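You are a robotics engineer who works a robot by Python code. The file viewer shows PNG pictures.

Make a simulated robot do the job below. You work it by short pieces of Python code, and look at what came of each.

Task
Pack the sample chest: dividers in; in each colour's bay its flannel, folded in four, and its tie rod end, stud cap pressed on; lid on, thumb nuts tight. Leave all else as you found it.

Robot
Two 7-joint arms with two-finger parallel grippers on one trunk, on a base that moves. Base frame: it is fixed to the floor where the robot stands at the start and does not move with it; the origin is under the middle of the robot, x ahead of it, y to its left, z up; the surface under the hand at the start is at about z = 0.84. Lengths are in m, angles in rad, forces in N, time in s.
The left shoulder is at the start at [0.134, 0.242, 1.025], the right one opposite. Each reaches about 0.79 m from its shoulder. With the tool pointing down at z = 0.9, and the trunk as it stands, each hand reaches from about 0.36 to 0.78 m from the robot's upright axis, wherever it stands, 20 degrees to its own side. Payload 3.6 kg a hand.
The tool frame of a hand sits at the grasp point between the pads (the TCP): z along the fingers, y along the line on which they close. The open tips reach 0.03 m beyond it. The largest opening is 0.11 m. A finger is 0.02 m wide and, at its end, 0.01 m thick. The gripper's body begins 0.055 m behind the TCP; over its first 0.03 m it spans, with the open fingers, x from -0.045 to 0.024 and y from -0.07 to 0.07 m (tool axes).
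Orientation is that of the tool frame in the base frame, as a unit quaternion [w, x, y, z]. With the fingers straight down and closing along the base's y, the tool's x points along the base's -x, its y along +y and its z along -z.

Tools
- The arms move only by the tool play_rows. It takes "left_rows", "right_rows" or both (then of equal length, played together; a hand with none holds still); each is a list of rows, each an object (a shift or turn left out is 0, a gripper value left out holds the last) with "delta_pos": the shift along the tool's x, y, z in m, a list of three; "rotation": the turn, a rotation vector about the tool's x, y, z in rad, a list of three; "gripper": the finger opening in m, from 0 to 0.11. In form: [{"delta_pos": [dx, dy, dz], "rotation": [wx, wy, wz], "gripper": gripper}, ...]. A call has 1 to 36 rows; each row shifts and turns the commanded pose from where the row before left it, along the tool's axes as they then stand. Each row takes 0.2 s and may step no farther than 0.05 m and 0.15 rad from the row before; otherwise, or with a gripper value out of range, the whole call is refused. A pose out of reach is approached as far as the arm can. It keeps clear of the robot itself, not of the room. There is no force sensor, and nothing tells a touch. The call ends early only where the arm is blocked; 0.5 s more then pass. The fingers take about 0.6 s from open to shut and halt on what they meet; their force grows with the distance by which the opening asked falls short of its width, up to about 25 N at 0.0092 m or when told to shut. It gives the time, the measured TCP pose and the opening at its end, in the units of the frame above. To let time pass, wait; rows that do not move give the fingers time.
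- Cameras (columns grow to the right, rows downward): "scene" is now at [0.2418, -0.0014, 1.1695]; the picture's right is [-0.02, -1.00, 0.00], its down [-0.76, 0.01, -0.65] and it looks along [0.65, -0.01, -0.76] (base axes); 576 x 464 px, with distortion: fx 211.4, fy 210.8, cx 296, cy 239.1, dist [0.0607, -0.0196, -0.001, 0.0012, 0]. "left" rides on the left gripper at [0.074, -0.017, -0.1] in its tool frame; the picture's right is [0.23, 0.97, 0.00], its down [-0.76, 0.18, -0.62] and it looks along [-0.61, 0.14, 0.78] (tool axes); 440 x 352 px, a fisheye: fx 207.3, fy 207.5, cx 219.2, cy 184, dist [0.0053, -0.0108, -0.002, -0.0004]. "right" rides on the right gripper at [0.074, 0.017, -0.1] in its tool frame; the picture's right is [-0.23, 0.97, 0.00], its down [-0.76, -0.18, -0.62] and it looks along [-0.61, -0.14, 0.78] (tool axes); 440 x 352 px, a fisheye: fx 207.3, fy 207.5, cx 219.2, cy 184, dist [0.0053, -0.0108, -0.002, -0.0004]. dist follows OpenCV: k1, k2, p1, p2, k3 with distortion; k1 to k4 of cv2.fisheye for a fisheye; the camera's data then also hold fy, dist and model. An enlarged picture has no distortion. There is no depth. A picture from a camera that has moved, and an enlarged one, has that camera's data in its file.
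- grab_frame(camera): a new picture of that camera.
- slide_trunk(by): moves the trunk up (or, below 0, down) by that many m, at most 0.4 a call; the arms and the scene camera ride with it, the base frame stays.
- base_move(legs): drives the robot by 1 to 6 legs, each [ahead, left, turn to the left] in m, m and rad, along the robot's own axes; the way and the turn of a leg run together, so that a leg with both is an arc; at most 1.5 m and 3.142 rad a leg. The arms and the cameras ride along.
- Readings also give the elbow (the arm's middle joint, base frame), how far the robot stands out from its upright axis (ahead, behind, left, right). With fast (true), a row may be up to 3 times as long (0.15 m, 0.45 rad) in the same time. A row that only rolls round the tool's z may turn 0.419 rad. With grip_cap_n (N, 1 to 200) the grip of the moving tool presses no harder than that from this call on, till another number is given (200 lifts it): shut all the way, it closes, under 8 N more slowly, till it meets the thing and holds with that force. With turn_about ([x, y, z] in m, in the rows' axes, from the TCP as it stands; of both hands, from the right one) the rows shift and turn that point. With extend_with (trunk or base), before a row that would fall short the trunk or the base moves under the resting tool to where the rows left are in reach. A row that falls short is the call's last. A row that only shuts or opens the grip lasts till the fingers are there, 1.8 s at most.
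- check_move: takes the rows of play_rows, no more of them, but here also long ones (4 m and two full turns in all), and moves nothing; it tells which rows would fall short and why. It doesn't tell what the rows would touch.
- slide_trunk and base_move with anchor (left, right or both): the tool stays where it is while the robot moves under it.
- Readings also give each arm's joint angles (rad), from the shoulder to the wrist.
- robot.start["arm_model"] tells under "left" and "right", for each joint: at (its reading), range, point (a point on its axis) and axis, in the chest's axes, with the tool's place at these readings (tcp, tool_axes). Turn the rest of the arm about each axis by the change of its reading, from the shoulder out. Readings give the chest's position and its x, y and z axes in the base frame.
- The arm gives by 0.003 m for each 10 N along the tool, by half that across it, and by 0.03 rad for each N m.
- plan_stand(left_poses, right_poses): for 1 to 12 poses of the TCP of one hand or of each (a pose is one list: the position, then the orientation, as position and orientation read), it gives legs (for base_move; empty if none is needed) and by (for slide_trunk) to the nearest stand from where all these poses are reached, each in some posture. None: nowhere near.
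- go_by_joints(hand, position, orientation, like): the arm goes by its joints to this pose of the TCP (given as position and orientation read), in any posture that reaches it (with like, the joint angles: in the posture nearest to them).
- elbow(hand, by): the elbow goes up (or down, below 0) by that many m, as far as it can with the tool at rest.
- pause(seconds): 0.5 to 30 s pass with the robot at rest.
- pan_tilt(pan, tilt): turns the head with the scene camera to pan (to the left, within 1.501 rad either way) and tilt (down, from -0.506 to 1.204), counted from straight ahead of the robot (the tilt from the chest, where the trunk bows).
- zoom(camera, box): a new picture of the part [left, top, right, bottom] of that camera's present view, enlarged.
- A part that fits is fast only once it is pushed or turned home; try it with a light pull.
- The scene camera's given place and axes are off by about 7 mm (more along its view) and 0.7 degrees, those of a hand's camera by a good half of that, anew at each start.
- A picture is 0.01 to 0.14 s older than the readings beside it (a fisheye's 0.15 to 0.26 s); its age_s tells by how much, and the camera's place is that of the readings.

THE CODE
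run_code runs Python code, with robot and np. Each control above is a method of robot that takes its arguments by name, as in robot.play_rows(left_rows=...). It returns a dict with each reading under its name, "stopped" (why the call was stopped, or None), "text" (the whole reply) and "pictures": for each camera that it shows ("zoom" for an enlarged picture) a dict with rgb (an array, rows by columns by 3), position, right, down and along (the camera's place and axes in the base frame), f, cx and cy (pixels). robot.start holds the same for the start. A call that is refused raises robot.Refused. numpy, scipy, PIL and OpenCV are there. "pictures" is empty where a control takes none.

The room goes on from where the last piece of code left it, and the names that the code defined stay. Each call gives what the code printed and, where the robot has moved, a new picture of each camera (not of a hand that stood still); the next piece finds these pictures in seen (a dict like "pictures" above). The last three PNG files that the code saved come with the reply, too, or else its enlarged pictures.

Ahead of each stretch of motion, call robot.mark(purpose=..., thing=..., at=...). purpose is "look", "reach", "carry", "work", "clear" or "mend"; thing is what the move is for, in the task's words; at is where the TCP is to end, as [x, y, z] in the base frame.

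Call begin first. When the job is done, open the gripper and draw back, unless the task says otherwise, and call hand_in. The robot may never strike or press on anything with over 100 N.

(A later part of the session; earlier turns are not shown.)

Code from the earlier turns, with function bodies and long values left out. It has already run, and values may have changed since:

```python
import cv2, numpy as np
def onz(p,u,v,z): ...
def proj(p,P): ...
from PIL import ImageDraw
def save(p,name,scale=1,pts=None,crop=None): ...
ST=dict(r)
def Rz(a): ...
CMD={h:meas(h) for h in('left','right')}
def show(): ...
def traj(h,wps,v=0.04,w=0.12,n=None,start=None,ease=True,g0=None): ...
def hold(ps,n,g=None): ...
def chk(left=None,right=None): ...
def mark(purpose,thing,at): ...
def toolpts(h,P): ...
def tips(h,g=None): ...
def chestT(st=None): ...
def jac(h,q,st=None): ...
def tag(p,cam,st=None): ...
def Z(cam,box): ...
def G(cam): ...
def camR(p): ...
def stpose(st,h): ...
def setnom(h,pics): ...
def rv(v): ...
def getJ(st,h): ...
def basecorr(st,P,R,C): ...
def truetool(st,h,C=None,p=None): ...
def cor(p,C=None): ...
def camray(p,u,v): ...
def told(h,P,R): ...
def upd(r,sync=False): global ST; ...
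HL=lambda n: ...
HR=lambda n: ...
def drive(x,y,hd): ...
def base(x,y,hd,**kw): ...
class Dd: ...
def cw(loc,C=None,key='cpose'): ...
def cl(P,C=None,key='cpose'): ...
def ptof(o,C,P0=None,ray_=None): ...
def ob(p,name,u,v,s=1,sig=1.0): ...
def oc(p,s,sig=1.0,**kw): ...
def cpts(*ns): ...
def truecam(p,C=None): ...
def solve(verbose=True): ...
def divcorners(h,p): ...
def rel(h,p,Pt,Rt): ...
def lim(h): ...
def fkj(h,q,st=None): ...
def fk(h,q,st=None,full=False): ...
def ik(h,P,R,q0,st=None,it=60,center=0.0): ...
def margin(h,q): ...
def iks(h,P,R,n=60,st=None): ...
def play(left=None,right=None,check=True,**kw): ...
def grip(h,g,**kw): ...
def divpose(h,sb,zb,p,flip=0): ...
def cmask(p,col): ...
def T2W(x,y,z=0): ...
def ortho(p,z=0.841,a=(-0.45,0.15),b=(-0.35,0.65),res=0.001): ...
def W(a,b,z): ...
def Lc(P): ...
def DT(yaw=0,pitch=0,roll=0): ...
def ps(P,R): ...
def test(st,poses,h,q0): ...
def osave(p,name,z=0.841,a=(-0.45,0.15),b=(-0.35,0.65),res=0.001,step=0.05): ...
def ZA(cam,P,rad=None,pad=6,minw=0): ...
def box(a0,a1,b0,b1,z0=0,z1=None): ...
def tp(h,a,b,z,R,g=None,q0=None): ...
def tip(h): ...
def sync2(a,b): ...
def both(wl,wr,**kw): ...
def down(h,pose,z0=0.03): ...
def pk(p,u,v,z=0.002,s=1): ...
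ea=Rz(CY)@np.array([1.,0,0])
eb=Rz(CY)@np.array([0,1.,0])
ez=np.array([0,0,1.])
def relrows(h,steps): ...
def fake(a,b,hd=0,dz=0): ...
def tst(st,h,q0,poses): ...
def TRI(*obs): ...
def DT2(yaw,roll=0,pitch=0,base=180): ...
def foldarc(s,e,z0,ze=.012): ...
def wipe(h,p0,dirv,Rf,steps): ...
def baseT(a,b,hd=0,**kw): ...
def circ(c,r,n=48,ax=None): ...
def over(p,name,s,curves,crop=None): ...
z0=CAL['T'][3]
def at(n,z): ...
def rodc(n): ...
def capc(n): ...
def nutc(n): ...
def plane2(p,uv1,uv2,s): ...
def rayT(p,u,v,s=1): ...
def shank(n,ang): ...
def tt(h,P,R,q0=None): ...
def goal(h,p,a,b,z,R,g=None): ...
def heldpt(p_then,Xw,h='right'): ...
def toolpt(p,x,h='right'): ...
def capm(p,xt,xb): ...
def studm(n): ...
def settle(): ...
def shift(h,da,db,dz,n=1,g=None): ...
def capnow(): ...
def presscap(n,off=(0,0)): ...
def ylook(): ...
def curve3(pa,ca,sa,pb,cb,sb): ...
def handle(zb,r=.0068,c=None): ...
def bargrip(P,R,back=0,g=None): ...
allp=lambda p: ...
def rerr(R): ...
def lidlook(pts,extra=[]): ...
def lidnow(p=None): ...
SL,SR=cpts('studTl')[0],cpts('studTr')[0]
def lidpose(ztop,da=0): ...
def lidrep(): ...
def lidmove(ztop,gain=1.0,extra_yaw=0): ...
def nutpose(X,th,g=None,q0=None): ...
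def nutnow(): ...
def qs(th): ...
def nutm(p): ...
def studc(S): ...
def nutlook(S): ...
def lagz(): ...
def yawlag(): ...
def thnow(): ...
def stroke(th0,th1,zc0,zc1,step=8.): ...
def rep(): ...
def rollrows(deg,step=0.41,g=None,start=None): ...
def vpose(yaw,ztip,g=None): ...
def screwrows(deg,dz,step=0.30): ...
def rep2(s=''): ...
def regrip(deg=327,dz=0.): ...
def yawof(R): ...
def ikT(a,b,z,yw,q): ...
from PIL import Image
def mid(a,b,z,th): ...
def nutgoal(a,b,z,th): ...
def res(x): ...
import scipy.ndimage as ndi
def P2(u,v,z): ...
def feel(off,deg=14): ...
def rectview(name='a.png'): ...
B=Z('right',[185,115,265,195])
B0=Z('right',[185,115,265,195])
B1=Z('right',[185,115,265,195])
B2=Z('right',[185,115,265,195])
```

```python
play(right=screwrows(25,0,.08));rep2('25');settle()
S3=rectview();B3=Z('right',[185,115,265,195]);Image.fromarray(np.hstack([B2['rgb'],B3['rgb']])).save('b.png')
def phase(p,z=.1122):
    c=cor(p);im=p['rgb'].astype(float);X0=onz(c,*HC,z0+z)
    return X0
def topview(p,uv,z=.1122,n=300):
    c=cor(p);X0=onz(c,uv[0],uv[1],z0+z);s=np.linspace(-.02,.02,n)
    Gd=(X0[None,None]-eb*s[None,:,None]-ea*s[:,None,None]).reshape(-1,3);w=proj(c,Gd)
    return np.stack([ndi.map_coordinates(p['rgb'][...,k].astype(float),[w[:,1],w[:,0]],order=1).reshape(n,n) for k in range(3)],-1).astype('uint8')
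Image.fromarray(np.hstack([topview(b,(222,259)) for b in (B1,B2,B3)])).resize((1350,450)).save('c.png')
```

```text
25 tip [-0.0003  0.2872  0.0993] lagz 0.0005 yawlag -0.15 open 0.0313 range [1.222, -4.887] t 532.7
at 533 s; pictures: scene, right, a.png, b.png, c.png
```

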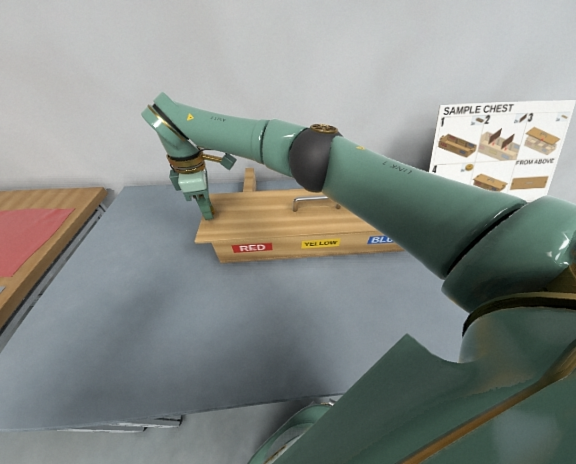

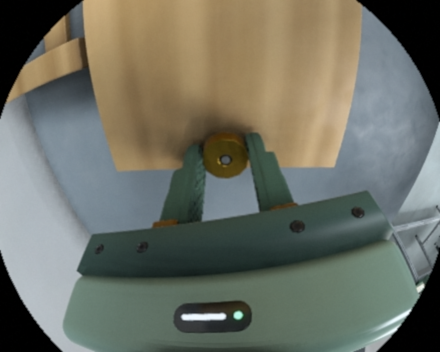

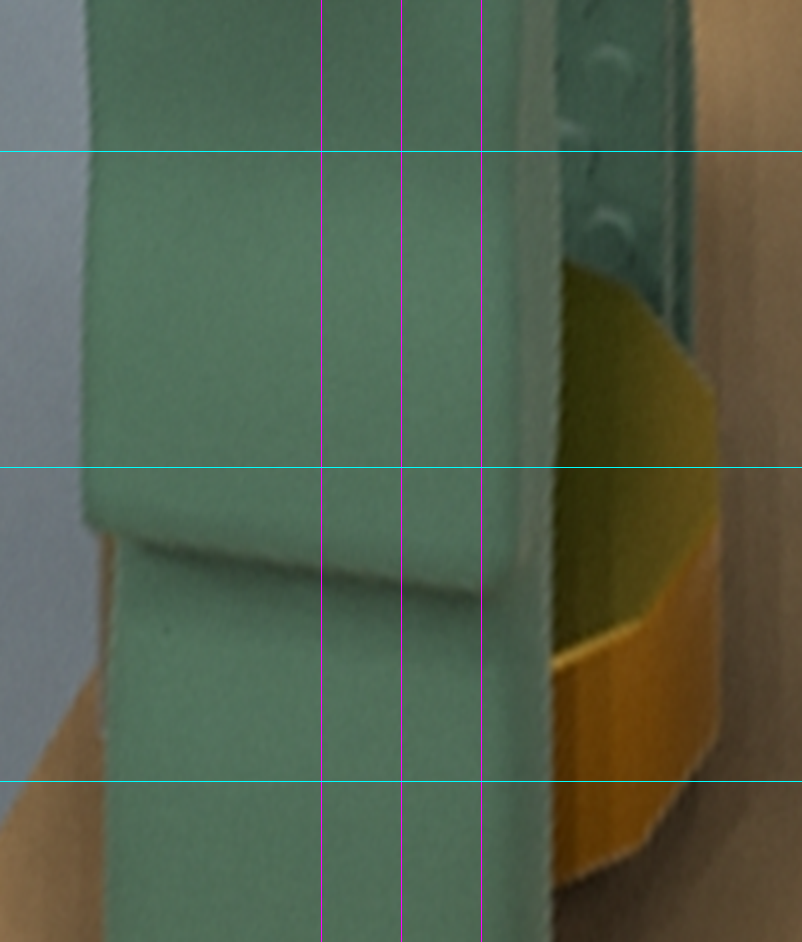

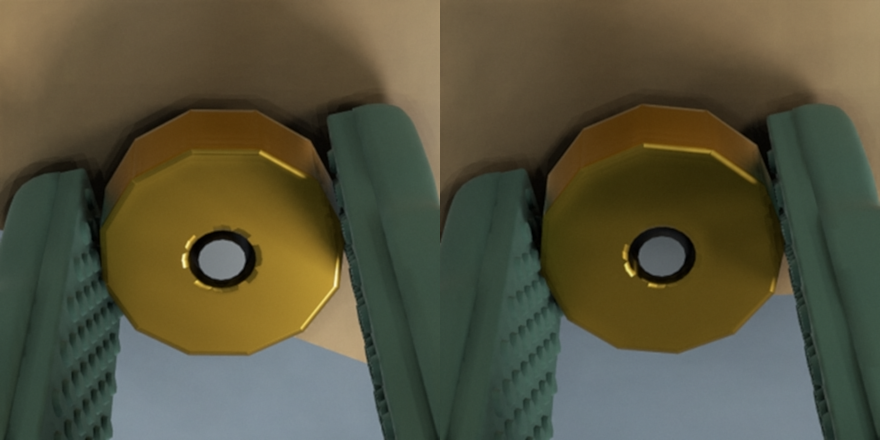

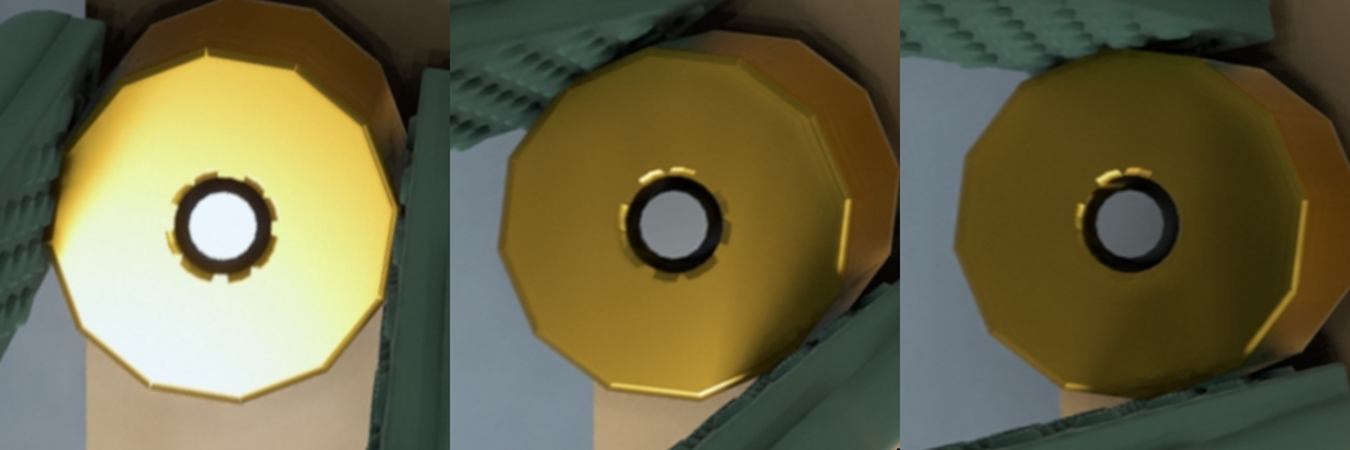

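```python
P,R=CMD['right']
up=[(P,R,.048),(P+ez*.008,R,.05)]
def mid(a,b,z,th): return (W(a,b,z)+ez*.03,Rz(th)@R,.05)
wps=[(P+ez*.04,R,.05),mid(-.07,.22,.175,20),mid(-.19,0,.20,60),mid(-.25,-.22,.21,95)]
tr=traj('right',wps,v=.045,w=.14,start=(P+ez*.008,R),g0=.05);print(len(tr))
mark('clear','thumb nut',tr[-1][0])
play(right=up+tr);settle();rep2()
F=ZA('scene',[W(-.1,.33,0),W(.1,-.33,.14),W(-.1,-.33,0),W(.1,.33,.14)],minw=60);save(F,'a.png')
FL=ZA('scene',[SL+ez*.03,SL-ez*.06],minw=60);FR=ZA('scene',[SR+ez*.03,SR-ez*.06],minw=60)
Image.fromarray(np.hstack([FL['rgb'],FR['rgb']])).save('b.png')
```

```text
15
Traceback (most recent call last):
  File "code240", line 7, in <module>
    play(right=up+tr);settle();rep2()
    ~~~~^^^^^^^^^^^^^
  File "code31", line 10, in play
    if 'every row is in reach' not in c: raise RuntimeError(c)
                                         ^^^^^^^^^^^^^^^^^^^^^
RuntimeError: right hand would fall short: row 13, 14, 15, 16, 17 (row 13: joint 4 at its end (1 is at the shoulder); short by 0.038 m and 0.105 rad; the last pose is in reach with the trunk moved by -0.1 m; with extend_with the robot looks for a place from which the rows are in reach)
at 533 s; pictures: scene
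```

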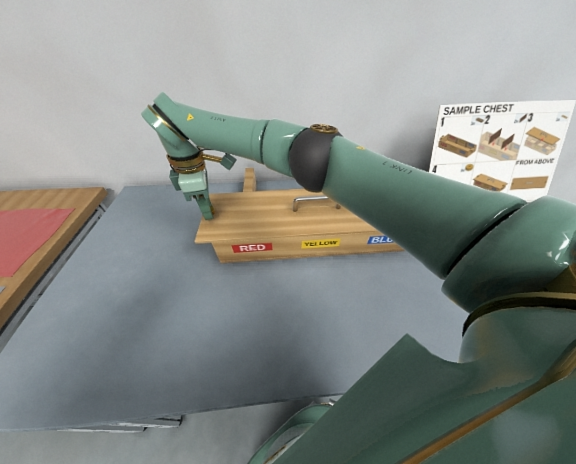

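```python
wps=[(P+ez*.04,R,.05),mid(-.06,.22,.17,20),mid(-.10,-.03,.185,58),mid(-.15,-.36,.19,105)]
tr=traj('right',wps,v=.045,w=.14,start=(P+ez*.008,R),g0=.05);print(len(tr))
mark('clear','thumb nut',tr[-1][0])
play(right=up+tr);settle();rep2()
F=ZA('scene',[W(-.1,.33,0),W(.1,-.33,.14),W(-.1,-.33,0),W(.1,.33,.14)],minw=60);save(F,'a.png')
FL=ZA('scene',[SL+ez*.03,SL-ez*.06],minw=60);FR=ZA('scene',[SR+ez*.03,SR-ez*.06],minw=60)
Image.fromarray(np.hstack([FL['rgb'],FR['rgb']])).save('b.png')
```

```text
18
 tip [-0.1499 -0.3626  0.1904] lagz 0.0025 yawlag 0.25 open 0.0499 range [4.363, -2.269] t 538.5
at 538 s; pictures: scene, right, a.png, b.png
```

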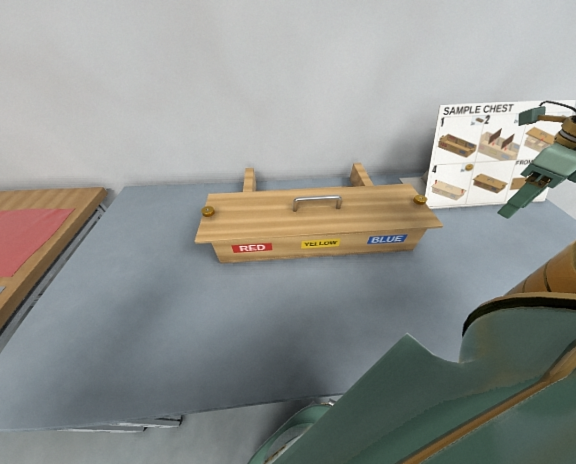

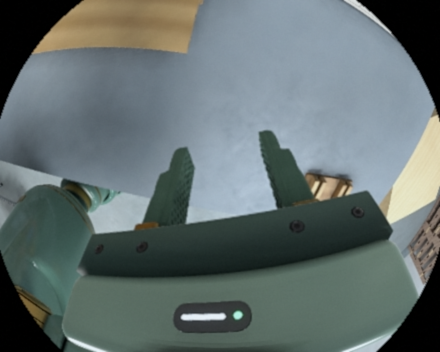

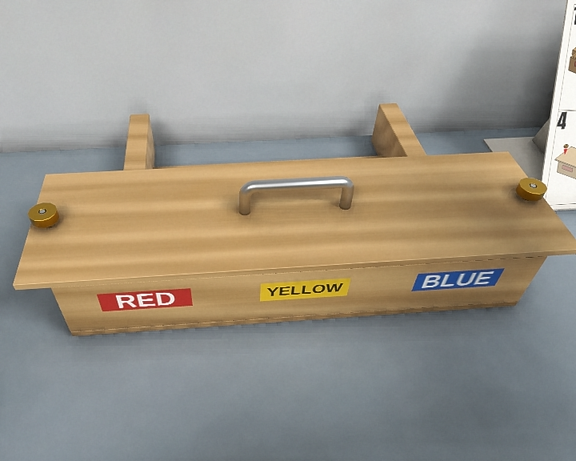

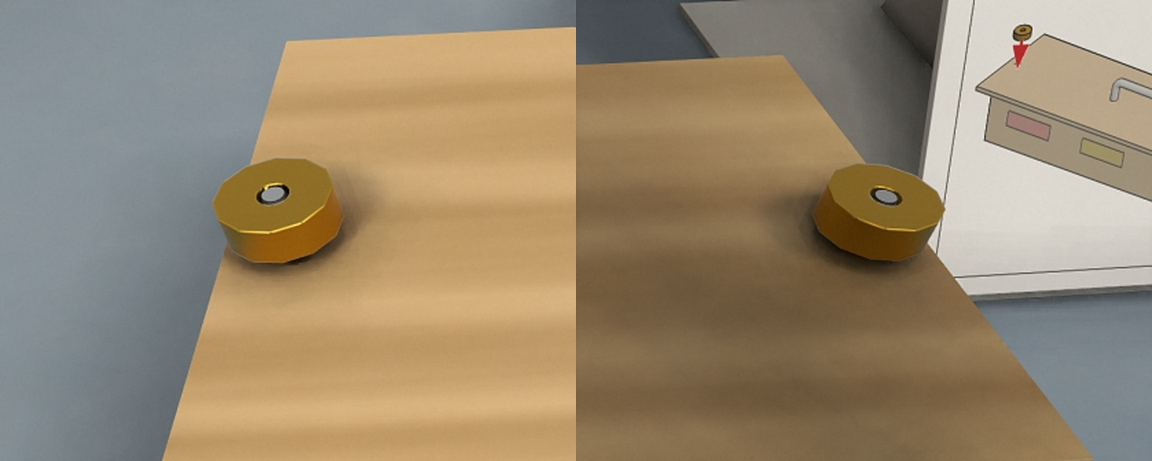

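```python
a=Z('scene',[420,90,576,215]);b=Z('scene',[0,170,150,320]);c_=G('left')
save(a,'a.png');save(b,'b.png')
st0=robot.start['pictures']['scene']['rgb'];Image.fromarray(st0).save('c.png')
print(tip('left').round(3),tip('right').round(3),ST['left_opening'],ST['right_opening'])
```

```text
[-0.41   0.493  0.17 ] [-0.15  -0.363  0.19 ] 0.0298 0.0499
at 538 s; pictures: a.png, b.png, c.png
```

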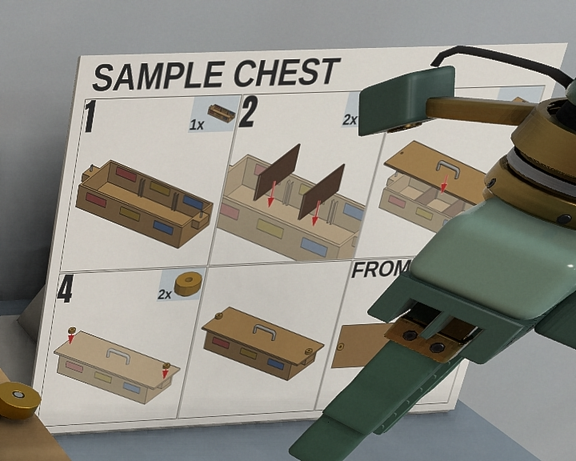

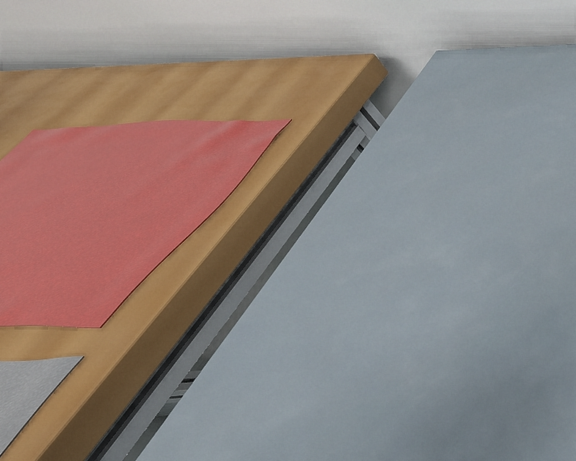

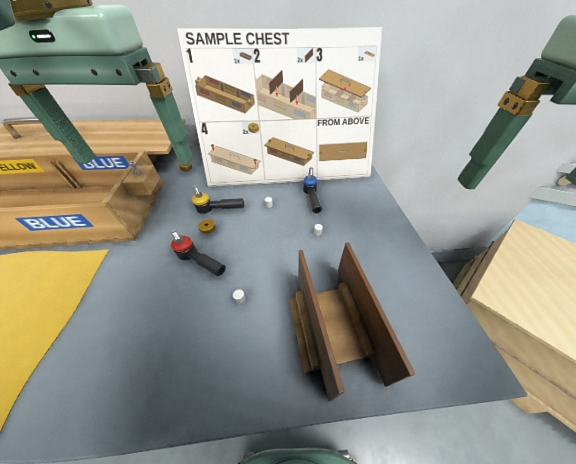

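```python
L=sorted([(v['st']['t'],k,v['cam'],v['rgb'].shape[:2],round(float(v['f']))) for k,v in list(globals().items()) if isinstance(v,dict) and 'rgb' in v and 'st' in v])
W_=[x for x in L if x[2]=='scene' and x[4]<700];print(W_)
def sheet(xs,name):
    ims=[Image.fromarray(globals()[x[1]]['rgb']).resize((432,348)) for x in xs];M=Image.new('RGB',(432*3,348*((len(ims)+2)//3)))
    for i,(im,x) in enumerate(zip(ims,xs)): ImageDraw.Draw(im).text((4,4),'%s %.0f'%(x[1],x[0]),fill=(0,0,0));M.paste(im,(432*(i%3),348*(i//3)))
    M.save(name)
sheet([x for x in W_ if x[0]<100][:9],'a.png');sheet([x for x in W_ if 250<x[0]<400][-9:],'b.png')
```

```text
[(0.0, 's0', 'scene', (464, 576), 211), (0.0, 'za', 'scene', (461, 576), 685), (0.0, 'zc', 'scene', (461, 576), 676), (0.0, 'zg', 'scene', (461, 576), 534), (10.9, 'z12', 'scene', (461, 576), 592), (15.0, 'z14', 'scene', (461, 576), 471), (15.0, 'z15', 'scene', (461, 576), 592), (18.6, 's4', 'scene', (464, 576), 211), (33.2, 's5', 'scene', (464, 576), 211), (33.2, 'y26', 'scene', (461, 576), 572), (33.2, 'y27', 'scene', (461, 576), 563), (36.4, 's6', 'scene', (464, 576), 211), (171.3, 'x2', 'scene', (461, 576), 449), (258.0, 'pS', 'scene', (461, 576), 620), (273.4, 's1', 'scene', (461, 576), 479), (273.4, 's3', 'scene', (461, 576), 637), (538.5, 'F', 'scene', (461, 576), 494), (538.5, 'b', 'scene', (461, 576), 665)]
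at 538 s; pictures: a.png, b.png
```

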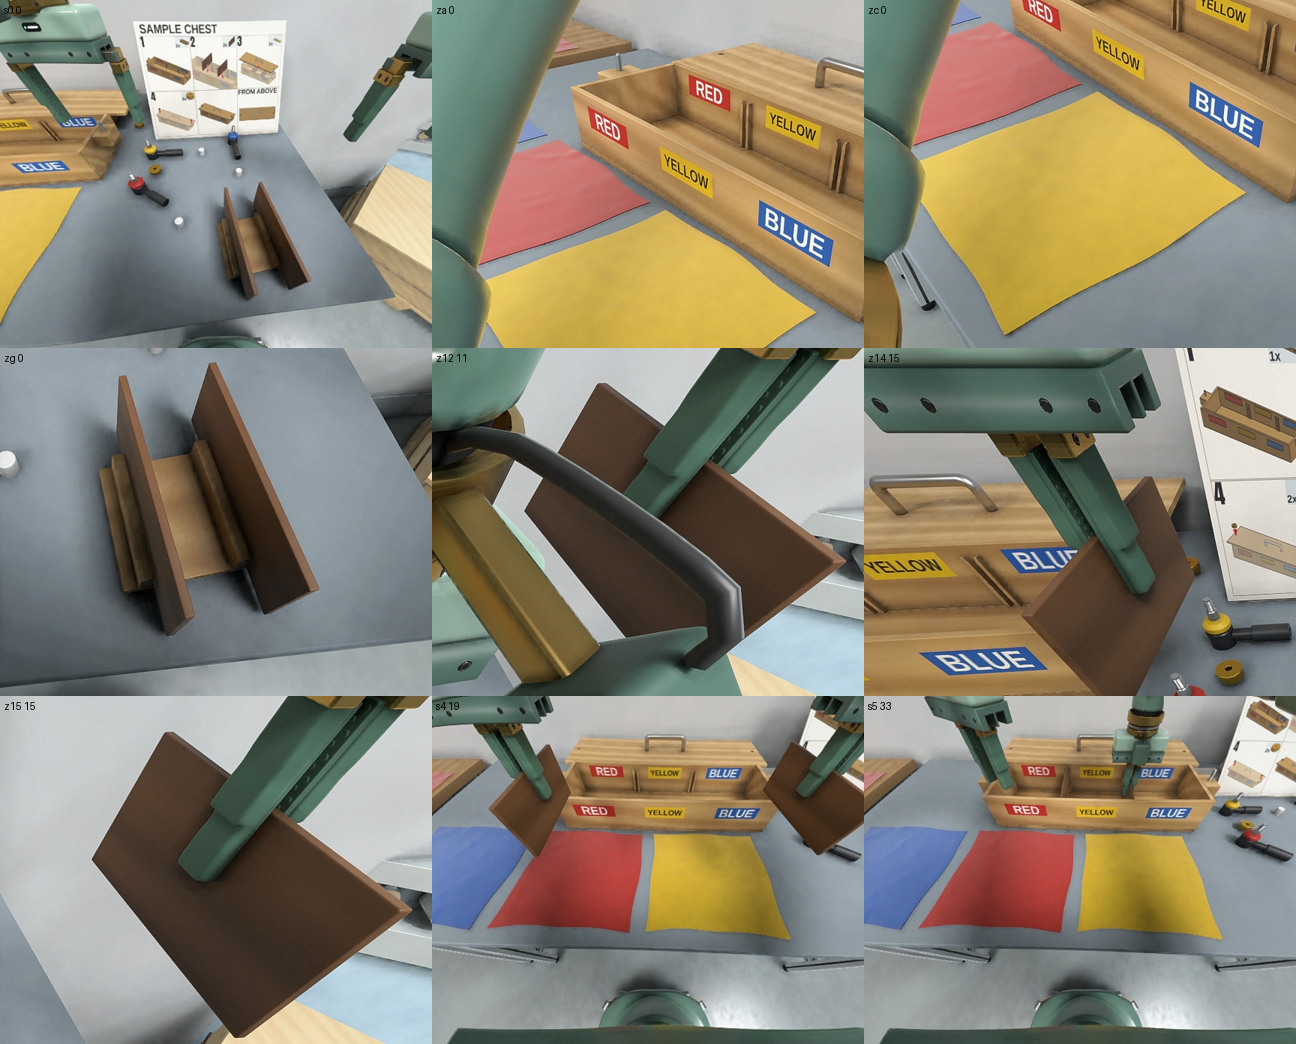

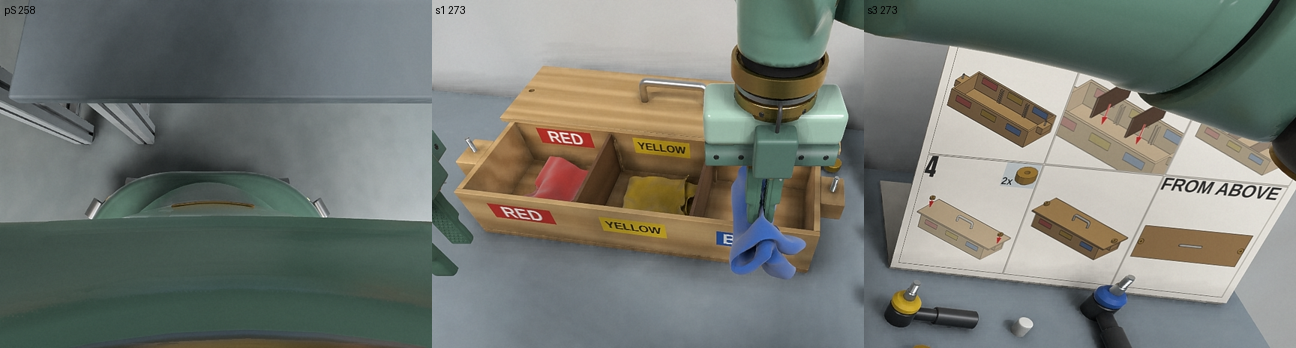

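Request:
hand_in()

```text
Handed in.
```

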